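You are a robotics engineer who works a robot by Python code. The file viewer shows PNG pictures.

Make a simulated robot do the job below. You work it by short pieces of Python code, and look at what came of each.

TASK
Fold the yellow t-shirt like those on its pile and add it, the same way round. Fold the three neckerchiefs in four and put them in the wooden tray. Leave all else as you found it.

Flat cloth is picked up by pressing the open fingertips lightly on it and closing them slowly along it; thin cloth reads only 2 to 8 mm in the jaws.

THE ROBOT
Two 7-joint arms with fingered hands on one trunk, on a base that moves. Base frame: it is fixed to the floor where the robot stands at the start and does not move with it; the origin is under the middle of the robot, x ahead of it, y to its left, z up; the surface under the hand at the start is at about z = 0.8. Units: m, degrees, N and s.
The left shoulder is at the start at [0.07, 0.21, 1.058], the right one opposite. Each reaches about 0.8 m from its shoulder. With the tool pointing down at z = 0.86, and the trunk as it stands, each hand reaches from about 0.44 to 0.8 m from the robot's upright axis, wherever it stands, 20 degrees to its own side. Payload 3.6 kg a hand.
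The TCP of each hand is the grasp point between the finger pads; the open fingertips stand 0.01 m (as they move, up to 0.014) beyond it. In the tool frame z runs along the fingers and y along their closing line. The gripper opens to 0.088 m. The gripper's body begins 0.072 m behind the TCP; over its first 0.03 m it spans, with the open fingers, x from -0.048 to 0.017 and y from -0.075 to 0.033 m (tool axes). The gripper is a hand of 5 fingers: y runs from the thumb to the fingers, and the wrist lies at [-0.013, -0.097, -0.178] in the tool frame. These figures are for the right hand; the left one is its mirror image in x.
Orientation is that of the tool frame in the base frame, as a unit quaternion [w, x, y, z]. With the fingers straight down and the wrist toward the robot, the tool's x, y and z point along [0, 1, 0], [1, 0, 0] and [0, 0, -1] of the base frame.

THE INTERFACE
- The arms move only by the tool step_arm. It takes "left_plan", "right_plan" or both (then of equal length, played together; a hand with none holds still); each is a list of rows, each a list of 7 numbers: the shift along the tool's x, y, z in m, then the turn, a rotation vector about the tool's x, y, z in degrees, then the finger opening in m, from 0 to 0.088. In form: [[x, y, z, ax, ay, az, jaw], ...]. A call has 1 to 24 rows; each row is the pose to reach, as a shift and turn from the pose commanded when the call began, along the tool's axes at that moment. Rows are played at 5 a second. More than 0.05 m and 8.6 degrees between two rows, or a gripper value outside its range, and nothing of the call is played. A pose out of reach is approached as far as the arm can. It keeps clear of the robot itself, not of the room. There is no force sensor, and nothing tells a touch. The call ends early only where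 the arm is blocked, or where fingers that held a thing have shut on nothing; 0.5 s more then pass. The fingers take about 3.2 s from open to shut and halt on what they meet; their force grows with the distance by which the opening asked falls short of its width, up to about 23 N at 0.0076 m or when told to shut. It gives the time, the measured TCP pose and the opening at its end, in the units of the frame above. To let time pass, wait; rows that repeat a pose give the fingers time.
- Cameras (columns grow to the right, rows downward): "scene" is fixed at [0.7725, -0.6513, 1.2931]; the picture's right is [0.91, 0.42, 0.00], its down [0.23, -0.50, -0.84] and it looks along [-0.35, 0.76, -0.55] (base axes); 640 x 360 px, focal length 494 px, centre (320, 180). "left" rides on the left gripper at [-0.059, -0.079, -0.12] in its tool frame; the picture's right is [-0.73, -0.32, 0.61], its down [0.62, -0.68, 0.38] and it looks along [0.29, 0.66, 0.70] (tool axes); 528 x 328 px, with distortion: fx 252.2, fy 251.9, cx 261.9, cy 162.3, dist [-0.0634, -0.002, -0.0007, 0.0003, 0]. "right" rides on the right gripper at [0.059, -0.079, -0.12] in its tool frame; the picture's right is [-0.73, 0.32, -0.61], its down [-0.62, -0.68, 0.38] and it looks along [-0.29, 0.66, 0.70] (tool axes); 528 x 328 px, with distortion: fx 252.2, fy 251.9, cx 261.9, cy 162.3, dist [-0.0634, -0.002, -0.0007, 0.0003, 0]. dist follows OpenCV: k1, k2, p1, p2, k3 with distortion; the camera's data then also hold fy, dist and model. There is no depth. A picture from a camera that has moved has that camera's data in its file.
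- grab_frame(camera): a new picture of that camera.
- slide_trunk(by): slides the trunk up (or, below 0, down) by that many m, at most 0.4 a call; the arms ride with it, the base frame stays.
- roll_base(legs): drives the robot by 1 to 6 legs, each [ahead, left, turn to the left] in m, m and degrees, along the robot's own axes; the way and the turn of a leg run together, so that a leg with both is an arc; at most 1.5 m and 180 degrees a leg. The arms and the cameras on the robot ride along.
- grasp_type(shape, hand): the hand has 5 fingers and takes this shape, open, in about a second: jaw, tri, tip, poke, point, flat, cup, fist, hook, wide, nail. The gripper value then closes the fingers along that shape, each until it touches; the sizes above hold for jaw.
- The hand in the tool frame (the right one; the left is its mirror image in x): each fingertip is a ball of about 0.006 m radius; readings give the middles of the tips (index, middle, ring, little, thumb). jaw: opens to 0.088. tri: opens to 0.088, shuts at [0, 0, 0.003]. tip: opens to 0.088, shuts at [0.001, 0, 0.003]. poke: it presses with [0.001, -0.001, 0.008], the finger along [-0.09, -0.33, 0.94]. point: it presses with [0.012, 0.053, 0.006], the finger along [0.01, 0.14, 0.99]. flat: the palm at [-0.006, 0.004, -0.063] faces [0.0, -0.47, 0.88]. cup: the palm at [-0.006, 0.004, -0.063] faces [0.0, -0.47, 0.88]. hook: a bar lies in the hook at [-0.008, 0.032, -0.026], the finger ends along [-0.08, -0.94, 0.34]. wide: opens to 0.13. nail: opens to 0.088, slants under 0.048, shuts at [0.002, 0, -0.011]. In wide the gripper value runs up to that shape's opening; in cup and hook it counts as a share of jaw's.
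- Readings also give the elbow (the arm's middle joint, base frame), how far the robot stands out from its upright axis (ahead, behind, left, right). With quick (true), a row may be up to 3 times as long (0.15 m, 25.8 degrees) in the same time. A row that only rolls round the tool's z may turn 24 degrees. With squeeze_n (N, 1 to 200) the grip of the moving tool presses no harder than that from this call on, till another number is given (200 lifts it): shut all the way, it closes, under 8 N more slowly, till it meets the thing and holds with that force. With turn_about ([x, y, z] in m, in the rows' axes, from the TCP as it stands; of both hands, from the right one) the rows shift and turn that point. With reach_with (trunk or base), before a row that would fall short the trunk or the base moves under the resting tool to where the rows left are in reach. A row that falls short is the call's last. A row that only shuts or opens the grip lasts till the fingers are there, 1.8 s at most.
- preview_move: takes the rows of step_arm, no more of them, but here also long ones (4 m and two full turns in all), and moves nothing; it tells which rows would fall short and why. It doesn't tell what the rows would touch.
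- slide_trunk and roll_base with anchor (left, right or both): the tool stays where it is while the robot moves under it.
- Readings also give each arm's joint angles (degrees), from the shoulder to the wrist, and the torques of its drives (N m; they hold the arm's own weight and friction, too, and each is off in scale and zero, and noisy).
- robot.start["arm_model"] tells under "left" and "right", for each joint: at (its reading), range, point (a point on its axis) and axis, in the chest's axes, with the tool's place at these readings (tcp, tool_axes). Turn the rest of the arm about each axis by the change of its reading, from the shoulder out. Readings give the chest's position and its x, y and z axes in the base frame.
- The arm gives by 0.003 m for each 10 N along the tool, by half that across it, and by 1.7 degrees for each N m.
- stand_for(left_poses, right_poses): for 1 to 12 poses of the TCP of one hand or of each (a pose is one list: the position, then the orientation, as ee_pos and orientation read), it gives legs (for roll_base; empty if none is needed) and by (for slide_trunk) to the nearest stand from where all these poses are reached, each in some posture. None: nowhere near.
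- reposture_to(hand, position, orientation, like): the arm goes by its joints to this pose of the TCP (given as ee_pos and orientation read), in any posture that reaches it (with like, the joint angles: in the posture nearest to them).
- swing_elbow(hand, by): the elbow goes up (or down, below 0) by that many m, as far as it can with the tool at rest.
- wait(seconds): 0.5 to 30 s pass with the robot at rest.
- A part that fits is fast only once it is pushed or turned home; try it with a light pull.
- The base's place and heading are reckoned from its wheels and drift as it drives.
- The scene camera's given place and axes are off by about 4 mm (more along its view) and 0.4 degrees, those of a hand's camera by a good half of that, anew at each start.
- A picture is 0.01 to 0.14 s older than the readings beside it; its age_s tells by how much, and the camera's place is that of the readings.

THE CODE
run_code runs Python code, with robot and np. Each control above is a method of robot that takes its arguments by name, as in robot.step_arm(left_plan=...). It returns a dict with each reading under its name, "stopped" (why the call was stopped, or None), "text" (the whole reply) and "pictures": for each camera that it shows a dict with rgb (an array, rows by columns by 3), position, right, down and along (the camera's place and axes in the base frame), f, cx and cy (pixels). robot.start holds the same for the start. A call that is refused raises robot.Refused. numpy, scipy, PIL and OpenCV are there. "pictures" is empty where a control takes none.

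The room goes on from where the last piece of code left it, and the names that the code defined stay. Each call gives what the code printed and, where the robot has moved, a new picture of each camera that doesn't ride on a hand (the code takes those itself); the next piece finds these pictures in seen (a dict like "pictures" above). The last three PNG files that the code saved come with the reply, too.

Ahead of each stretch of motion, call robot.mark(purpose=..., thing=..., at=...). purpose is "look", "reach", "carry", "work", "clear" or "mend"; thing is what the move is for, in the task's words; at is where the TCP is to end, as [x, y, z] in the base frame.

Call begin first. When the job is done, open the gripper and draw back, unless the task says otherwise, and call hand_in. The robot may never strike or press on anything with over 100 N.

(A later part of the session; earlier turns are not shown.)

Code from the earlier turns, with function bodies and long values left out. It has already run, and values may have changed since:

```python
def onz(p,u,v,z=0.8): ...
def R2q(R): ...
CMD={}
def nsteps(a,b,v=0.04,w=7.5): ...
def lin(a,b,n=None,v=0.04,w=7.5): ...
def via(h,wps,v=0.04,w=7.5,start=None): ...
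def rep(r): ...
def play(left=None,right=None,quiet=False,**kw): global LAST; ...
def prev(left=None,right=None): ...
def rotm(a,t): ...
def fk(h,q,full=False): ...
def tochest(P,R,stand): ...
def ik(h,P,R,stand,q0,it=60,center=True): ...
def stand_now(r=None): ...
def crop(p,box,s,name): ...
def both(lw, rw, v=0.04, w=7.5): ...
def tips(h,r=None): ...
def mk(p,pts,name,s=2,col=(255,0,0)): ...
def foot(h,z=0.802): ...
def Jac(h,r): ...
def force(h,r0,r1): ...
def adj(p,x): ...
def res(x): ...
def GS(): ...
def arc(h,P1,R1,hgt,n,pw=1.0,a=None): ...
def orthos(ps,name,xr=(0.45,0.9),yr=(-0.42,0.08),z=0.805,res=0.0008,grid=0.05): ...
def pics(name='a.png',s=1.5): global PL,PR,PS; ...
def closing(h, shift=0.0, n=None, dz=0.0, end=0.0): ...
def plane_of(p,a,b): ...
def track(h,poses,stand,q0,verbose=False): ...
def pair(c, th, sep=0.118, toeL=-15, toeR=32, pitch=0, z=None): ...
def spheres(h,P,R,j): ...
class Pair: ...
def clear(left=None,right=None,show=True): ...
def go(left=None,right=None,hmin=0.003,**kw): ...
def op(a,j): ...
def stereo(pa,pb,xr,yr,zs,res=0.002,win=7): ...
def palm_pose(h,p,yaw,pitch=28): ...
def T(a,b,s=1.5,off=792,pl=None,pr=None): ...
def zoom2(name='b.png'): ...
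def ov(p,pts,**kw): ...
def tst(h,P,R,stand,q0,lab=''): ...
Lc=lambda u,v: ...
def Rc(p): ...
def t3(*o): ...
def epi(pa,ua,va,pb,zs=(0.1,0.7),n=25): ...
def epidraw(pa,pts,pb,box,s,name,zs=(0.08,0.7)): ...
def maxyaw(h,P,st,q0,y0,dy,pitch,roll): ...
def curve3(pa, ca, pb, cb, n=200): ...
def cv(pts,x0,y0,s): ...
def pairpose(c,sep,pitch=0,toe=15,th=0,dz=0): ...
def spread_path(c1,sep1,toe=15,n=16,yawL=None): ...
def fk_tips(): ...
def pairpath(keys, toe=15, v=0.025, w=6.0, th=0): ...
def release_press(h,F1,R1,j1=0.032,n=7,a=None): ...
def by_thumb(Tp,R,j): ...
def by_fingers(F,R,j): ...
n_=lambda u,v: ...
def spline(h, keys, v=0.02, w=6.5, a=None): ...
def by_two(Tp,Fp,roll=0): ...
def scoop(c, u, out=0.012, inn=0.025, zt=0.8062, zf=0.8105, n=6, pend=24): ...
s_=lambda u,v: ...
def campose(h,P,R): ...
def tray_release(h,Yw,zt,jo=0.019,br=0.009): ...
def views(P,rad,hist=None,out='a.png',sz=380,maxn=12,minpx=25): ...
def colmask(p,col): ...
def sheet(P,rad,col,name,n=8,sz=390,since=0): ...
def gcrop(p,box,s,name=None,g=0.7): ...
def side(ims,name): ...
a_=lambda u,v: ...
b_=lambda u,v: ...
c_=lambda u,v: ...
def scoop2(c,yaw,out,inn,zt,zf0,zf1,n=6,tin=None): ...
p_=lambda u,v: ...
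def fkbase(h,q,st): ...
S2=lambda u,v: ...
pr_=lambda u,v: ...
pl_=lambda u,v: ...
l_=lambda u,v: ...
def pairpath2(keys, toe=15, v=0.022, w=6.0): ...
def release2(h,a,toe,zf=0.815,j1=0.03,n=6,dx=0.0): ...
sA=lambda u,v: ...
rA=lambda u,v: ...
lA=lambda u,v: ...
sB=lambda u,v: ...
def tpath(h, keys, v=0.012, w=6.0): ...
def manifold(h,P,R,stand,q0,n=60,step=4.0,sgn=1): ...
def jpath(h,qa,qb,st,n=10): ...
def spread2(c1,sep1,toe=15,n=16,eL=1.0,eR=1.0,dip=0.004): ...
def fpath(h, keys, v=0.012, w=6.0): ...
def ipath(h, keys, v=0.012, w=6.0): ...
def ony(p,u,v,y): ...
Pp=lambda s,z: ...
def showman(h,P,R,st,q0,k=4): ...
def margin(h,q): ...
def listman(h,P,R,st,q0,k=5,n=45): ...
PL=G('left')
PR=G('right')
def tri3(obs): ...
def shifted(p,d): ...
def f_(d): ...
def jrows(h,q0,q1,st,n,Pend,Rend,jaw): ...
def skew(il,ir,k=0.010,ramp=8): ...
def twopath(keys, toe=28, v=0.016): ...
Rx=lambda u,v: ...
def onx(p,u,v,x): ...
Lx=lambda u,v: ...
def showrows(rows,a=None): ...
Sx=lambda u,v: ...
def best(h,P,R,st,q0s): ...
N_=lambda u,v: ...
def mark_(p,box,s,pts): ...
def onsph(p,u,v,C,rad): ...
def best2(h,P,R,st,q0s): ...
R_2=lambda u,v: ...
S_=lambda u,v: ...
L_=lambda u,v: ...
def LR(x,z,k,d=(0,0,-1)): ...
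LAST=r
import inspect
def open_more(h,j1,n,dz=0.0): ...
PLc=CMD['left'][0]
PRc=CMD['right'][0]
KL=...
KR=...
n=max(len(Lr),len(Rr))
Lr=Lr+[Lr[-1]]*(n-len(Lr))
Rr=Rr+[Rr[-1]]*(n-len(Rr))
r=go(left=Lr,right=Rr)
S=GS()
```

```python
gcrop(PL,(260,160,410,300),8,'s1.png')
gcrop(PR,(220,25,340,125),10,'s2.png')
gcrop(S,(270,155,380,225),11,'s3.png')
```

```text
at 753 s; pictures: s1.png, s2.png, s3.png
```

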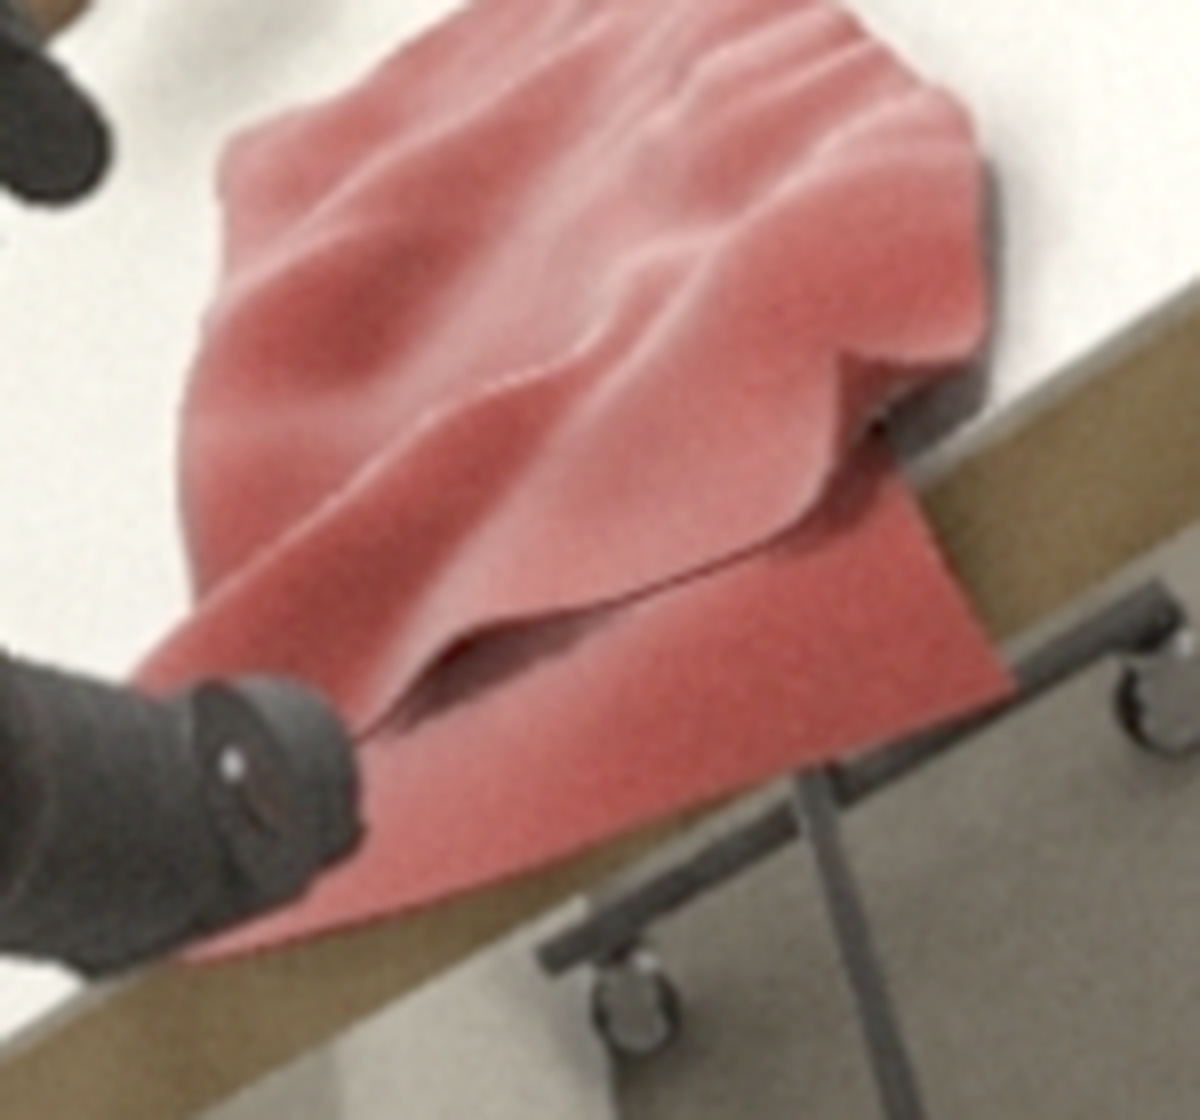

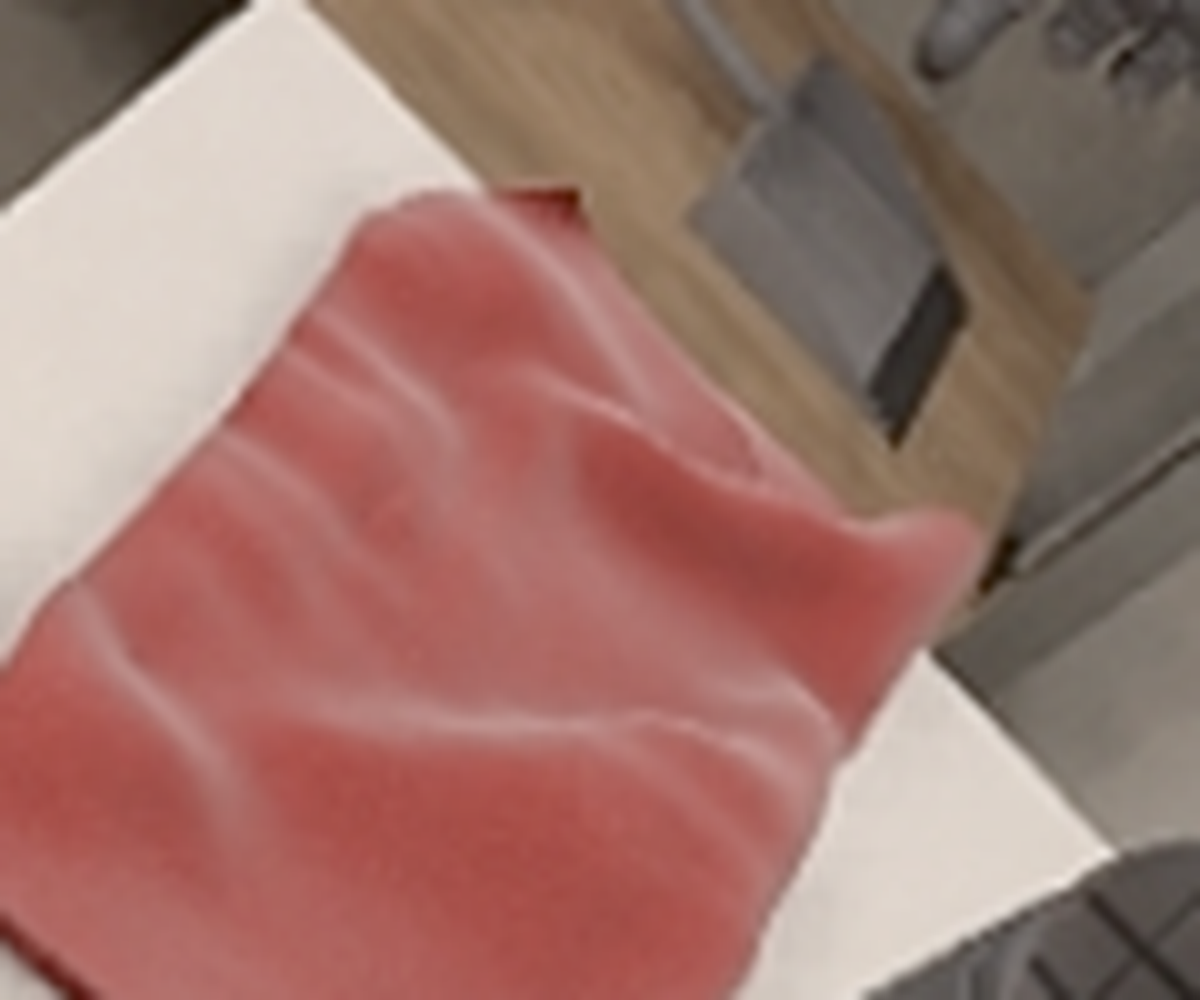

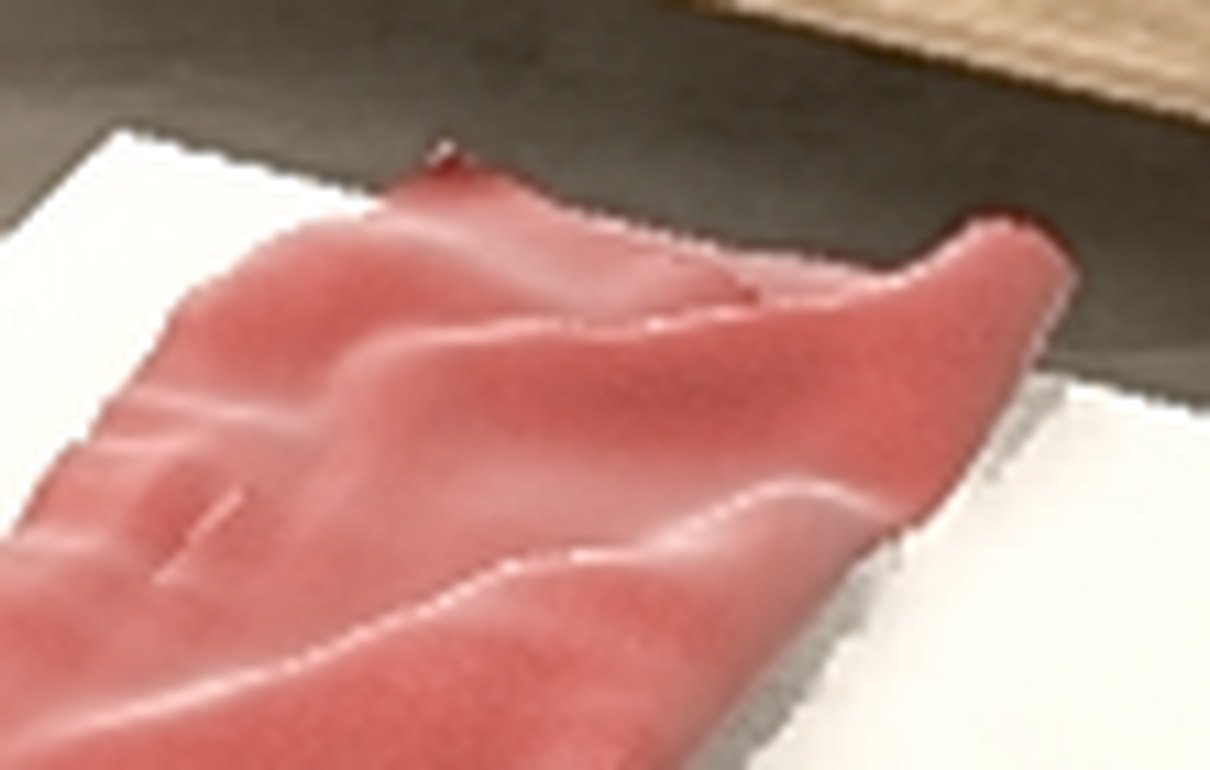

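```python
def pl(u,v): return (PL,260+u/8,160+v/8)
def pr(u,v): return (PR,220+u/10,25+v/10)
def ps(u,v): return (S,270+u/11,155+v/11)
print('corner',tri3([pl(840,350),pr(578,190),ps(445,145)]))
print('arch',tri3([pl(480,630),pr(750,440),ps(730,275)]))
print('ridge',tri3([pl(570,360),pr(570,385),ps(520,322)]))
print('ridge',tri3([pl(420,420),pr(700,468),ps(680,320)]))
for u,v in [(790,525),(700,570),(600,603),(480,630),(370,730)]:
    print('upper',u,v,[np.round(onz(*pl(u,v),z),3) for z in (0.805,0.81,0.815)])
for u,v in [(1015,688),(800,768),(600,845),(400,910),(185,960)]:
    print('lower',u,v,[np.round(onz(*pl(u,v),z),3) for z in (0.785,0.79,0.795,0.80)])
for u,v in [(910,485),(1190,290),(60,1010)]:
    print('table edge',np.round(onz(*pl(u,v),0.80),4))
print([np.round(onx(*pl(1015,688),x),3) for x in (0.42,0.423,0.426)], [np.round(onx(*pl(910,485),x),3) for x in (0.42,0.423,0.426)])
print(np.round(onz(*pr(270,-10),0.8),4),np.round(onz(*pr(480,185),0.8),4),np.round(onz(*pr(1110,850),0.8),4))
print(np.round(onz(*ps(120,130),0.8),4),np.round(onz(*ps(1200,410),0.8),4))
```

```text
corner (array([0.4378, 0.0558, 0.8145]), array([0.0028, 0.003 , 0.0053]))
arch (array([0.4919, 0.0483, 0.8076]), array([0.0026, 0.0047, 0.0041]))
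ridge (array([0.4647, 0.0174, 0.8099]), array([0.0044, 0.0049, 0.0018]))
ridge (array([0.4892, 0.019 , 0.8158]), array([0.0017, 0.0033, 0.0036]))
upper 790 525 [array([0.454, 0.066, 0.805]), array([0.452, 0.074, 0.81 ]), array([0.451, 0.082, 0.815])]
upper 700 570 [array([0.464, 0.063, 0.805]), array([0.462, 0.072, 0.81 ]), array([0.46 , 0.08 , 0.815])]
upper 600 603 [array([0.476, 0.058, 0.805]), array([0.473, 0.066, 0.81 ]), array([0.471, 0.075, 0.815])]
upper 480 630 [array([0.491, 0.048, 0.805]), array([0.488, 0.057, 0.81 ]), array([0.485, 0.066, 0.815])]
upper 370 730 [array([0.507, 0.053, 0.805]), array([0.503, 0.062, 0.81 ]), array([0.499, 0.071, 0.815])]
lower 1015 688 [array([0.446, 0.078, 0.785]), array([0.445, 0.084, 0.79 ]), array([0.444, 0.091, 0.795]), array([0.443, 0.098, 0.8  ])]
lower 800 768 [array([0.468, 0.071, 0.785]), array([0.467, 0.078, 0.79 ]), array([0.465, 0.084, 0.795]), array([0.463, 0.091, 0.8  ])]
lower 600 845 [array([0.492, 0.064, 0.785]), array([0.49 , 0.071, 0.79 ]), array([0.487, 0.078, 0.795]), array([0.484, 0.085, 0.8  ])]
lower 400 910 [array([0.519, 0.055, 0.785]), array([0.515, 0.062, 0.79 ]), array([0.512, 0.07 , 0.795]), array([0.508, 0.077, 0.8  ])]
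lower 185 960 [array([0.553, 0.039, 0.785]), array([0.548, 0.047, 0.79 ]), array([0.543, 0.056, 0.795]), array([0.538, 0.064, 0.8  ])]
table edge [0.4424 0.0636 0.8   ]
table edge [0.4102 0.063  0.8   ]
table edge [0.5584 0.0584 0.8   ]
[array([0.42 , 0.26 , 0.923]), array([0.423, 0.239, 0.907]), array([0.426, 0.218, 0.891])] [array([0.42 , 0.263, 0.923]), array([0.423, 0.236, 0.907]), array([0.426, 0.209, 0.89 ])]
[0.3751 0.0529 0.8   ] [0.4268 0.0562 0.8   ] [0.6119 0.0482 0.8   ]
[0.3673 0.0599 0.8   ] [0.5677 0.0585 0.8   ]
at 753 s; pictures: none, as the robot has not moved
```

```python
def tf(yt,zt,yf,zf,x=0.478,yaw=-90):
    d=np.hypot(yt-yf,zf-zt); p=np.degrees(np.arctan2(zf-zt,yt-yf))
    return ((x,yt,zt),(yaw,p,0),max(0.0,d-0.013))
K=[tf(0.112,0.805,0.075,0.847),tf(0.093,0.781,0.056,0.826),tf(0.076,0.778,0.038,0.826),tf(0.068,0.784,0.033,0.824)]
Lr=tpath('left',K,v=0.012)
showrows(Lr,CMD['left'])
print(prev(left=Lr)['text'])
```

```text
[0.478 0.111 0.867] 0.044 thumb [0.478  0.1302 0.8475] fing [0.478 0.088 0.884] 0.008 1.7
[0.478 0.109 0.859] 0.043 thumb [0.478  0.1275 0.8388] fing [0.478 0.087 0.876] 0.008 1.8
[0.478 0.106 0.851] 0.043 thumb [0.478  0.124  0.8296] fing [0.478 0.085 0.868] 0.009 1.7
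[0.478 0.102 0.841] 0.043 thumb [0.478  0.1198 0.8201] fing [0.478 0.081 0.859] 0.01 1.6
[0.478 0.098 0.832] 0.043 thumb [0.478  0.1148 0.8104] fing [0.478 0.077 0.851] 0.01 1.3
[0.478 0.093 0.823] 0.043 thumb [0.478  0.1093 0.8005] fing [0.478 0.073 0.841] 0.011 1.0
[0.478 0.086 0.813] 0.044 thumb [0.478  0.1028 0.79  ] fing [0.478 0.066 0.832] 0.012 0.7
[0.478 0.079 0.806] 0.045 thumb [0.478  0.0952 0.7828] fing [0.478 0.058 0.826] 0.01 0.6
[0.478 0.068 0.804] 0.047 thumb [0.478 0.085 0.78 ] fing [0.478 0.047 0.825] 0.011 0.8
[0.478 0.059 0.804] 0.048 thumb [0.478 0.076 0.779] fing [0.478 0.038 0.826] 0.009 0.4
[0.478 0.054 0.805] 0.045 thumb [0.478  0.0711 0.781 ] fing [0.478 0.034 0.825] 0.004 1.0
[0.478 0.053 0.806] 0.04 thumb [0.478  0.0684 0.785 ] fing [0.478 0.033 0.824] 0.002 1.9
every row is in reach
left fingertips at the last pose, as now bent (base frame): [[0.474, 0.032, 0.824], [0.488, 0.032, 0.824], [0.502, 0.033, 0.827], [0.514, 0.04, 0.834], [0.479, 0.069, 0.782]]
every row is in reach
left fingertips at the last pose, as now bent (base frame): [[0.474, 0.032, 0.824], [0.488, 0.032, 0.824], [0.502, 0.033, 0.827], [0.514, 0.04, 0.834], [0.479, 0.069, 0.782]]
at 753 s; pictures: scene
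```

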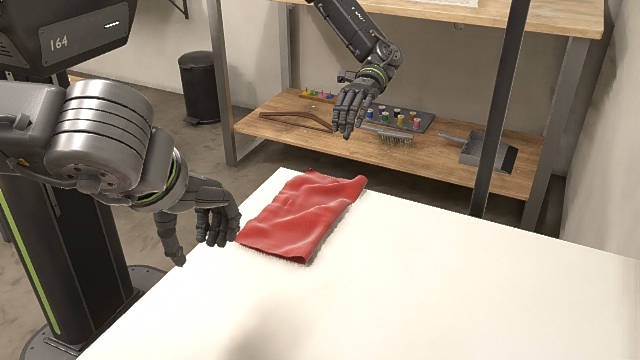

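```python
K=[tf(0.112,0.805,0.075,0.850,x=0.476),tf(0.093,0.781,0.056,0.831,x=0.476),tf(0.076,0.778,0.038,0.831,x=0.476),tf(0.068,0.784,0.033,0.829,x=0.476)]
Lr=tpath('left',K,v=0.012)
robot.mark(purpose="reach",thing="red neckerchief",at=[float(v) for v in Lr[-1][0]])
r=go(left=Lr); print(r['stopped'])
S=GS(); pics('s1.png'); gcrop(S,(270,130,400,225),9,'s2.png'); gcrop(PL,(200,120,420,328),5,'s3.png')
print(tips('left'))
```

```text
clear: hands 0.314 (row 11) poles 0.191 (row 11) wall 0.424
left [0.4766 0.0526 0.8066] err [ 0.6 -0.3 -1.7] ang 0.2 jaw 0.0434 elbow [0.247, 0.296, 1.003] q [56.1, 30.3, -90.2, 44.5, -0.7, 75.2, 56.0]
right [ 0.4703 -0.3305  0.9347] err [ 0.3 -0.5 -0.3] ang 0.2 jaw 0.0304 elbow [0.197, -0.501, 1.144] q [85.5, 58.6, -90.7, 80.9, 120.6, -72.7, -72.3]
t 756.1 stopped None base [-0.057, -0.0438, -0.2] chest [-0.0523, -0.0439, 1.159]
None
[[0.4714     0.03342886 0.82638983]
 [0.4854     0.03263792 0.82691367]
 [0.5        0.0344902  0.82925227]
 [0.5109     0.04209799 0.83673035]
 [0.4762     0.06764197 0.78332449]]
at 756 s; pictures: scene, s1.png, s2.png, s3.png
```

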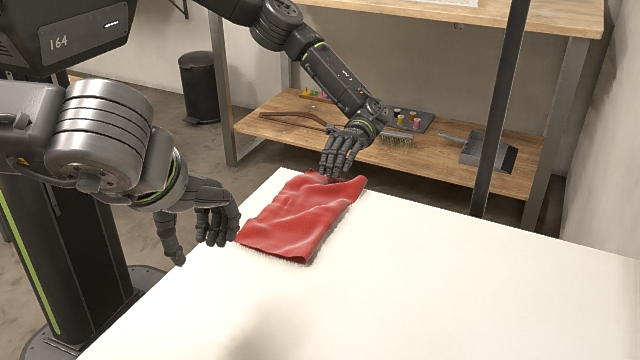

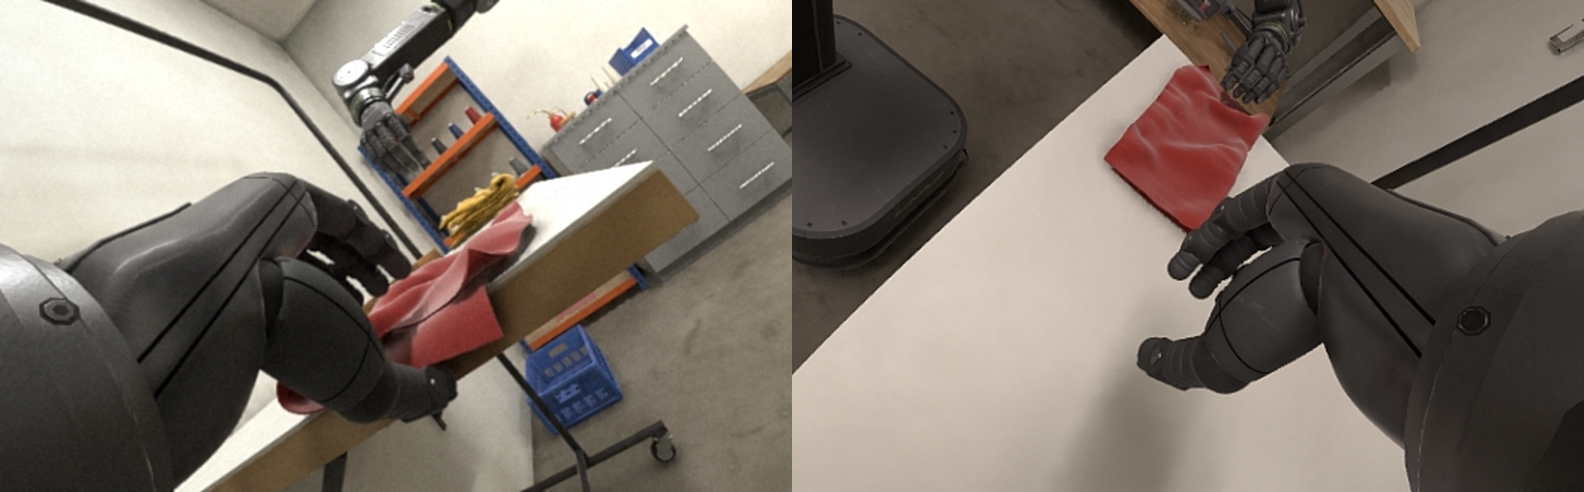

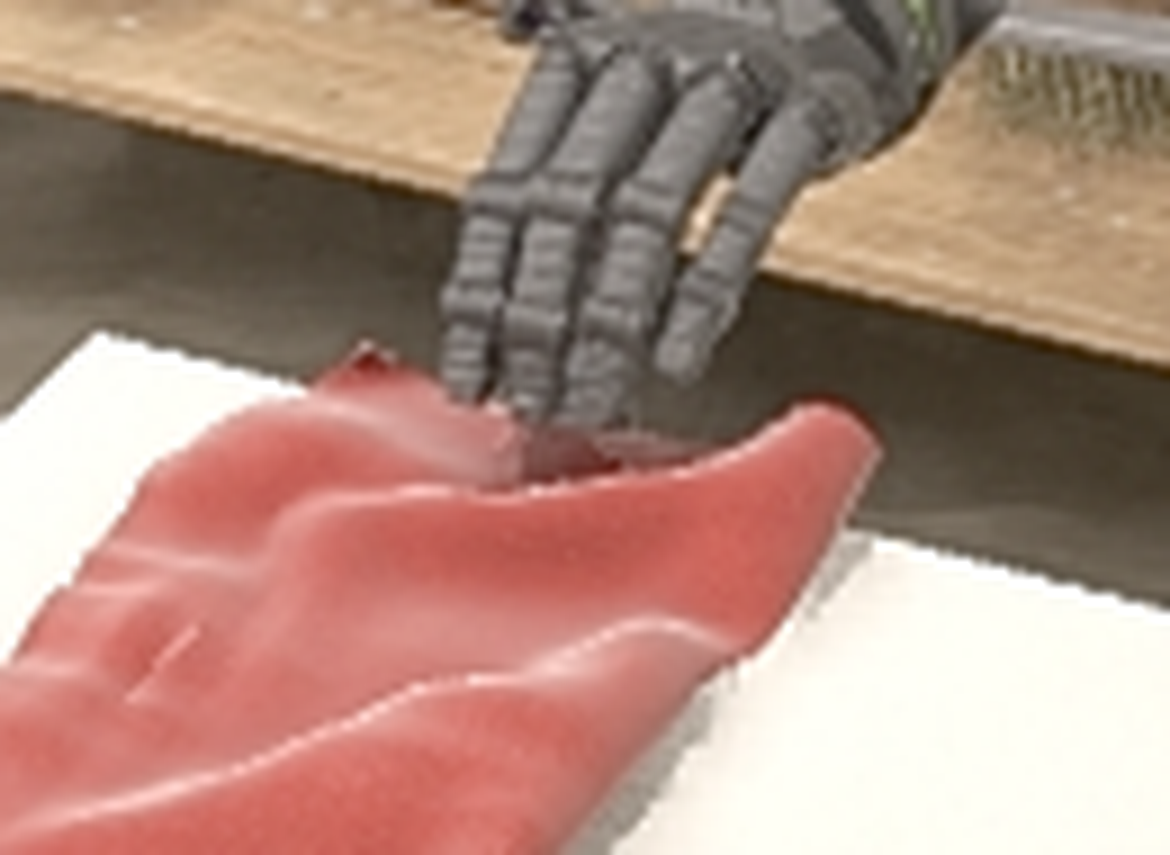

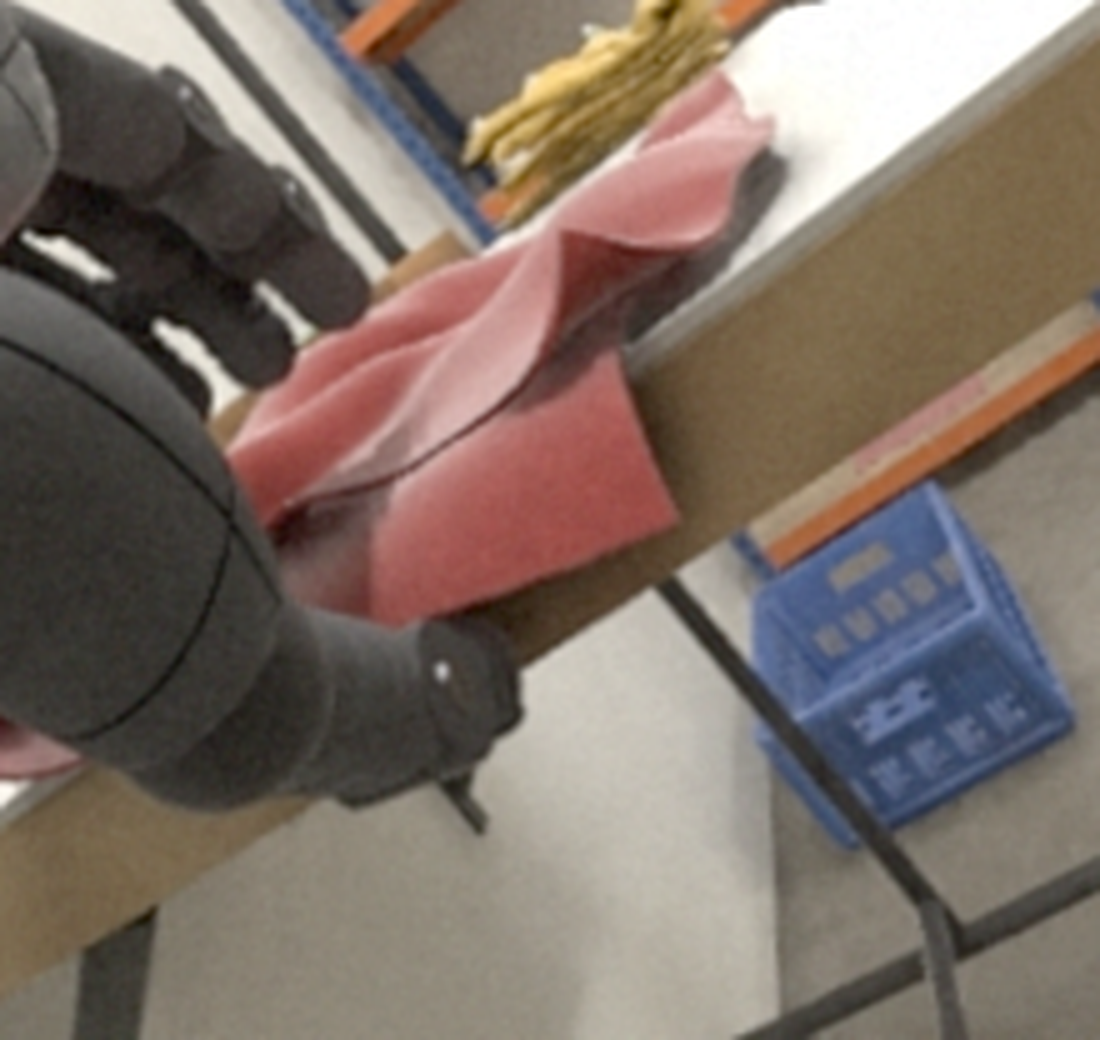

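```python
def pl(u,v): return (PL,200+u/5,120+v/5)
for u,v in [(680,520),(550,575),(420,622)]:
    print('lower',u,v,[np.round(ony(*pl(u,v),y),4) for y in (0.065,0.07,0.075,0.08,0.085)])
for u,v in [(560,235),(520,385),(400,472),(290,505)]:
    print('upper',u,v,[np.round(ony(*pl(u,v),y),4) for y in (0.045,0.05,0.055,0.06,0.065)])
print('edge',[np.round(ony(*pl(640,375),y),4) for y in (0.055,0.06,0.065)],[np.round(ony(*pl(1090,45),y),4) for y in (0.055,0.06,0.065)])
print(PL['position'])
mark_(PL,(200,120,420,328),5,[(tips('left')[4],'yellow'),(tips('left')[0],'cyan'),(tips('left')[1],'cyan')]).save('s1.png')
```

```text
lower 680 520 [array([0.449, 0.065, 0.781]), array([0.448, 0.07 , 0.783]), array([0.447, 0.075, 0.784]), array([0.445, 0.08 , 0.786]), array([0.444, 0.085, 0.787])]
lower 550 575 [array([0.464, 0.065, 0.784]), array([0.462, 0.07 , 0.786]), array([0.46 , 0.075, 0.787]), array([0.459, 0.08 , 0.788]), array([0.457, 0.085, 0.79 ])]
lower 420 622 [array([0.479, 0.065, 0.788]), array([0.477, 0.07 , 0.789]), array([0.475, 0.075, 0.791]), array([0.472, 0.08 , 0.792]), array([0.47 , 0.085, 0.793])]
upper 560 235 [array([0.443, 0.045, 0.811]), array([0.442, 0.05 , 0.812]), array([0.441, 0.055, 0.812]), array([0.44 , 0.06 , 0.812]), array([0.439, 0.065, 0.813])]
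upper 520 385 [array([0.458, 0.045, 0.8  ]), array([0.457, 0.05 , 0.801]), array([0.456, 0.055, 0.801]), array([0.454, 0.06 , 0.802]), array([0.453, 0.065, 0.803])]
upper 400 472 [array([0.477, 0.045, 0.8  ]), array([0.476, 0.05 , 0.801]), array([0.474, 0.055, 0.802]), array([0.472, 0.06 , 0.802]), array([0.47 , 0.065, 0.803])]
upper 290 505 [array([0.492, 0.045, 0.806]), array([0.49 , 0.05 , 0.806]), array([0.488, 0.055, 0.806]), array([0.485, 0.06 , 0.807]), array([0.483, 0.065, 0.807])]
edge [array([0.444, 0.055, 0.794]), array([0.443, 0.06 , 0.795]), array([0.442, 0.065, 0.796])] [array([0.387, 0.055, 0.794]), array([0.389, 0.06 , 0.795]), array([0.39 , 0.065, 0.796])]
[0.419  0.1962 0.8193]
at 756 s; pictures: s1.png
```

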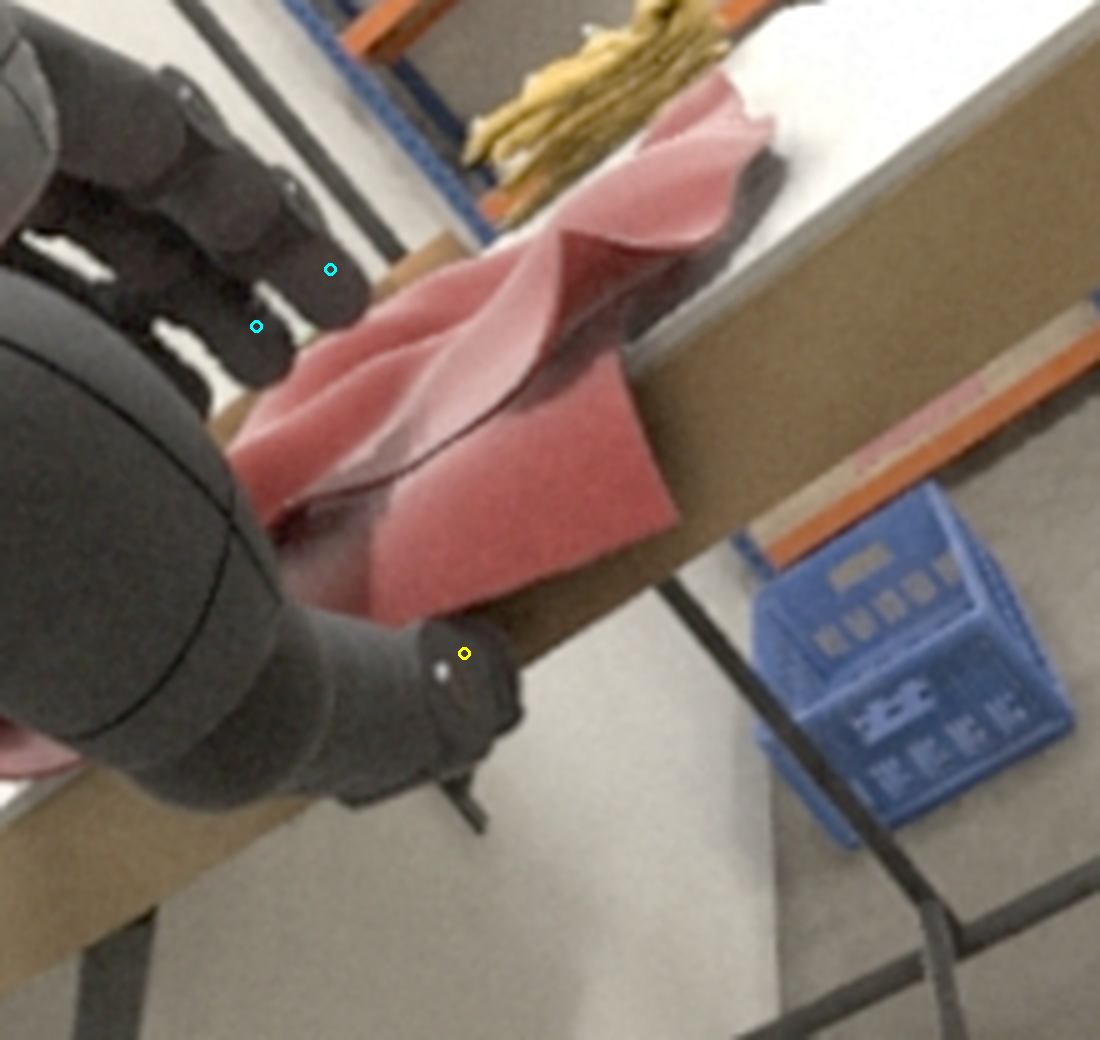

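```python
x_=0.476
K=[tf(0.0672,0.790,0.031,0.820,x=x_),tf(0.0672,0.7945,0.0315,0.8108,x=x_),tf(0.0672,0.7955,0.041,0.8102,x=x_),tf(0.067,0.797,0.050,0.8104,x=x_)]
Lr=tpath('left',K,v=0.004,w=5)
showrows(Lr,CMD['left'])
print(prev(left=Lr)['text'][:200])
```

```text
[0.476 0.052 0.808] 0.041 thumb [0.476  0.0681 0.7868] fing [0.476 0.032 0.826] 0.001 3.3
[0.476 0.052 0.808] 0.038 thumb [0.476  0.0678 0.7887] fing [0.476 0.032 0.823] 0.001 3.7
[0.476 0.051 0.807] 0.035 thumb [0.476  0.0675 0.7906] fing [0.476 0.031 0.821] 0.001 4.1
[0.476 0.051 0.807] 0.032 thumb [0.476  0.0674 0.7922] fing [0.476 0.031 0.818] 0.001 4.9
[0.476 0.05  0.806] 0.03 thumb [0.476  0.0673 0.7938] fing [0.476 0.03  0.814] 0.001 6.0
[0.476 0.05  0.805] 0.028 thumb [0.476  0.0672 0.7951] fing [0.476 0.031 0.811] 0.001 4.6
[0.476 0.051 0.805] 0.025 thumb [0.476  0.0672 0.7959] fing [0.476 0.033 0.81 ] 0.001 0.6
[0.476 0.054 0.805] 0.019 thumb [0.476  0.0672 0.7964] fing [0.476 0.039 0.81 ] 0.003 2.8
[0.476 0.057 0.806] 0.015 thumb [0.476  0.0673 0.7969] fing [0.476 0.043 0.81 ] 0.002 3.2
[0.476 0.059 0.806] 0.012 thumb [0.476  0.0673 0.7975] fing [0.476 0.047 0.81 ] 0.002 3.6
[0.476 0.06  0.806] 0.009 thumb [0.476  0.0672 0.7981] fing [0.476 0.05  0.81 ] 0.002 3.8
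every row is in reach
left fingertips at the last pose, as now bent (base frame): [[0.472, 0.036, 0.82], [0.486, 0.036, 0.82], [0.5, 0.037, 0.823], [0.512, 0.043, 0.831], [0.477, 0.08, 0.785]]
every row is in reach
left fingertips at the last pose, as now bent (base frame): [[0.472, 0.036, 0.82], [0.486, 0.036, 0.82], [0.5, 0.037, 0.823], [0.512, 0.043, 0.831], [0.477, 0.08, 0.785]]
at 756 s; pictures: scene
```

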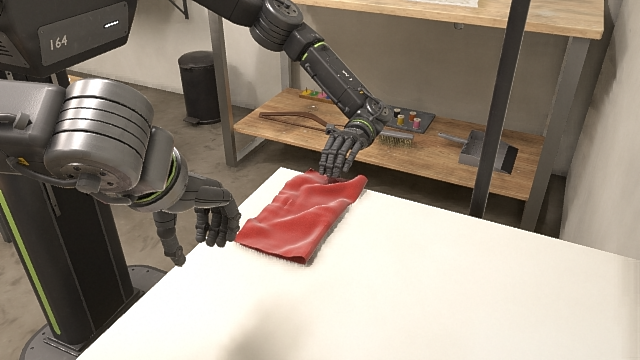

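```python
robot.mark(purpose="reach",thing="red neckerchief",at=[0.476,0.059,0.806])
r=go(left=Lr[:10]); print(r['stopped'])
S=GS(); pics('s1.png'); gcrop(S,(230,130,400,280),7,'s2.png'); gcrop(PL,(200,120,420,328),5,'s3.png')
print(tips('left'))
```

```text
clear: hands 0.304 (row 5) poles 0.190 (row 5) wall 0.426
left [0.4773 0.0584 0.805 ] err [ 1.3 -0.3 -0.8] ang 0.3 jaw 0.0109 elbow [0.251, 0.329, 1.046] q [65.4, 37.2, -98.3, 61.1, -11.5, 57.5, 66.1]
right [ 0.4701 -0.3307  0.9347] err [ 0.1 -0.7 -0.3] ang 0.2 jaw 0.0304 elbow [0.197, -0.501, 1.144] q [85.5, 58.6, -90.7, 80.9, 120.6, -72.7, -72.3]
t 758.7 stopped None base [-0.057, -0.0438, -0.2] chest [-0.0525, -0.0441, 1.1591]
None
[[0.47267946 0.04856038 0.8079398 ]
 [0.48607477 0.04697879 0.81081803]
 [0.50038313 0.05107657 0.80995846]
 [0.51308694 0.05581777 0.81893868]
 [0.4766044  0.06070349 0.80500729]]
at 759 s; pictures: scene, s1.png, s2.png, s3.png
```

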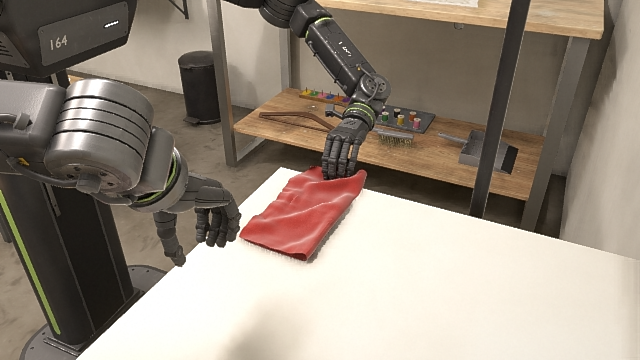

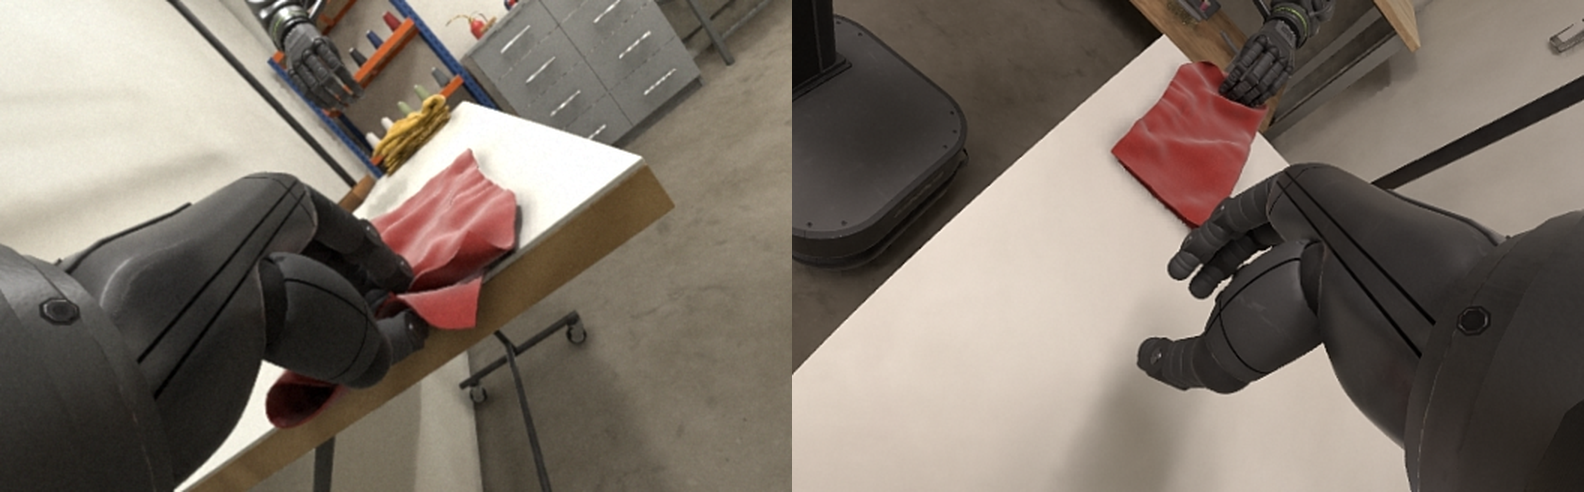

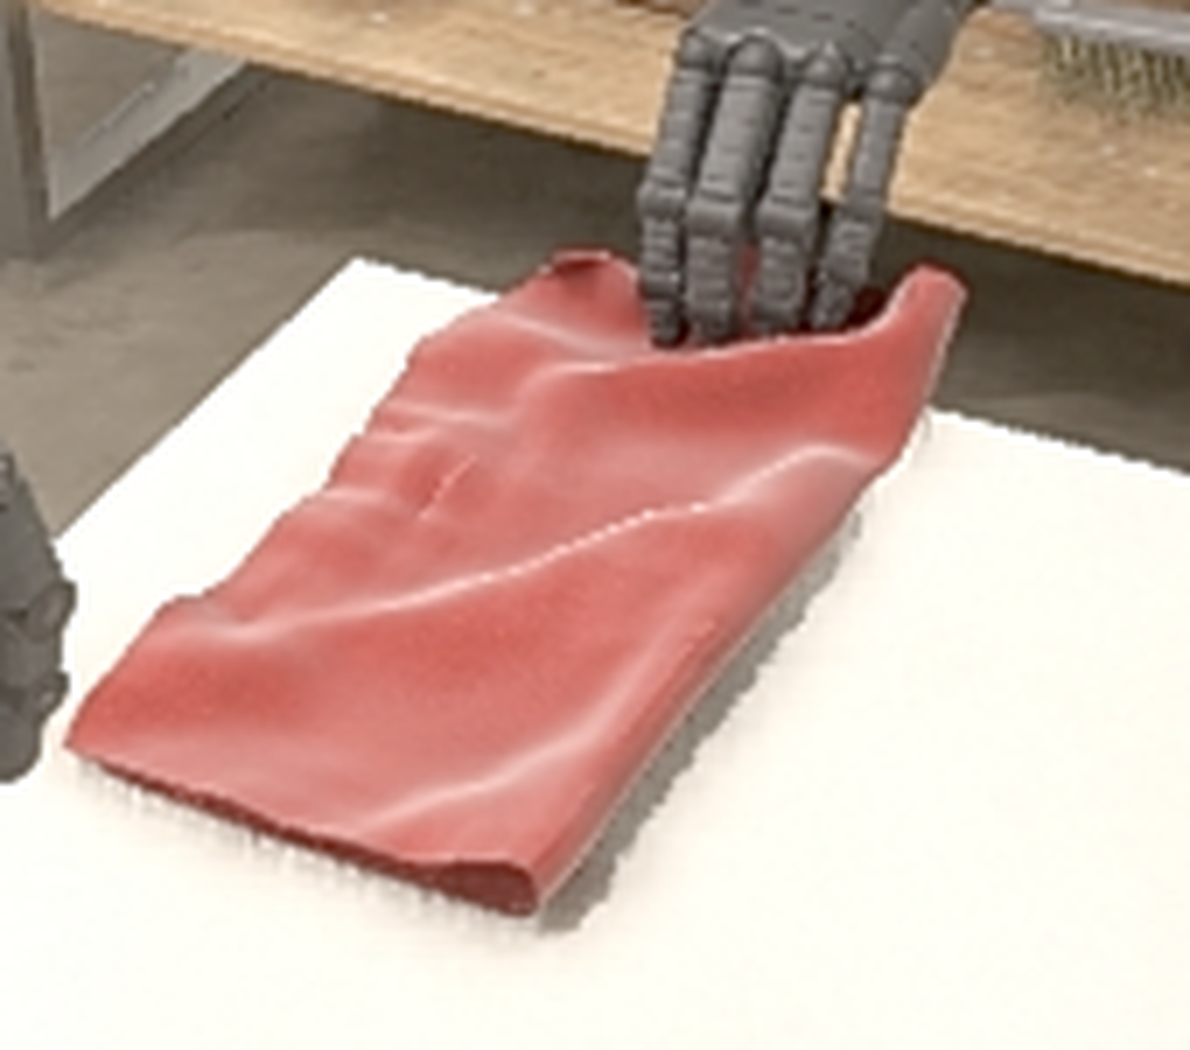

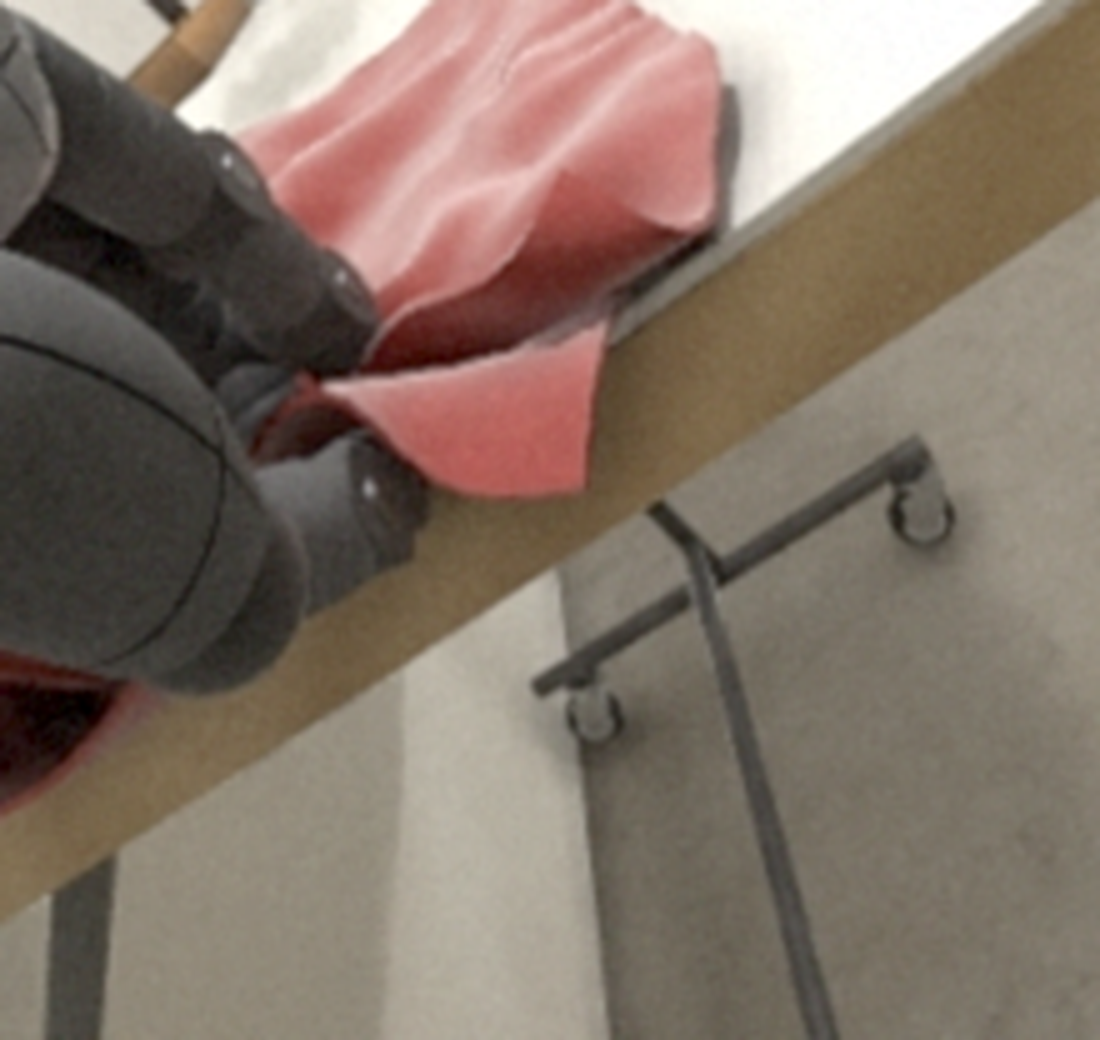

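```python
g=robot.grab_frame(camera='left')
print([k for k in g.keys()])
print(LAST['text'][:1500])
t=tips('left')
mark_(PL,(230,140,370,260),8,[(t[4],'yellow'),(t[0],'cyan'),(t[1],'cyan'),(t[2],'cyan')]).save('s1.png')
mark_(PR,(240,25,340,100),11,[(t[4],'yellow'),(t[0],'cyan'),(t[1],'cyan'),(t[2],'cyan')]).save('s2.png')
mark_(S,(300,140,380,200),14,[(t[4],'yellow'),(t[0],'cyan'),(t[1],'cyan'),(t[2],'cyan')]).save('s3.png')
```

```text
['stopped', 'text', 'taken', 'pictures']
time_s: 758.7
left_ee_pos: [0.4773, 0.0584, 0.805]
left_orientation: [0.294, 0.956, -0.001, 0.0]
left_grip_width: 0.0109
left_shape: jaw
left_fingertips: [[-0.0046, 0.0098, 0.0031], [0.0088, 0.0127, 0.0016], [0.0231, 0.0088, 0.0], [0.0358, 0.0099, -0.0101], [-0.0007, -0.0019, -0.0013]]
left_joint angles: [65.4, 37.2, -98.3, 61.1, -11.5, 57.5, 66.1]
left_joint torques: [11.51, 3.25, 4.54, -1.12, 0.18, 0.4, -0.24]
left_elbow: [0.251, 0.329, 1.046]
right_ee_pos: [0.4701, -0.3307, 0.9347]
right_orientation: [0.0, 0.016, 1.0, -0.027]
right_grip_width: 0.0304
right_shape: jaw
right_fingertips: [[0.0053, 0.0213, 0.0028], [-0.0092, 0.0205, 0.0028], [-0.0228, 0.0222, -0.0003], [-0.0365, 0.0232, -0.0104], [-0.0004, -0.0215, 0.0024]]
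right_joint angles: [85.5, 58.6, -90.7, 80.9, 120.6, -72.7, -72.3]
right_joint torques: [12.07, 0.31, 5.93, -0.27, 0.48, 0.14, -0.18]
right_elbow: [0.197, -0.501, 1.144]
left joints allow a turn about the tool's z of: [30.0, -240.0]
trunk travel left (down, up): [-0.694, 0.246]
robot x, y, heading: [-0.057, -0.0438, -0.2]
stands out: [0.6, 0.27, 0.44, 0.52]
chest position: [-0.0525, -0.0441, 1.1591]
chest axes: [[1.0, -0.0018, -0.0029], [0.0018, 1.0, 0.0006], [0.0029, -0.0006, 1.0]]
at 759 s; pictures: s1.png, s2.png, s3.png
```

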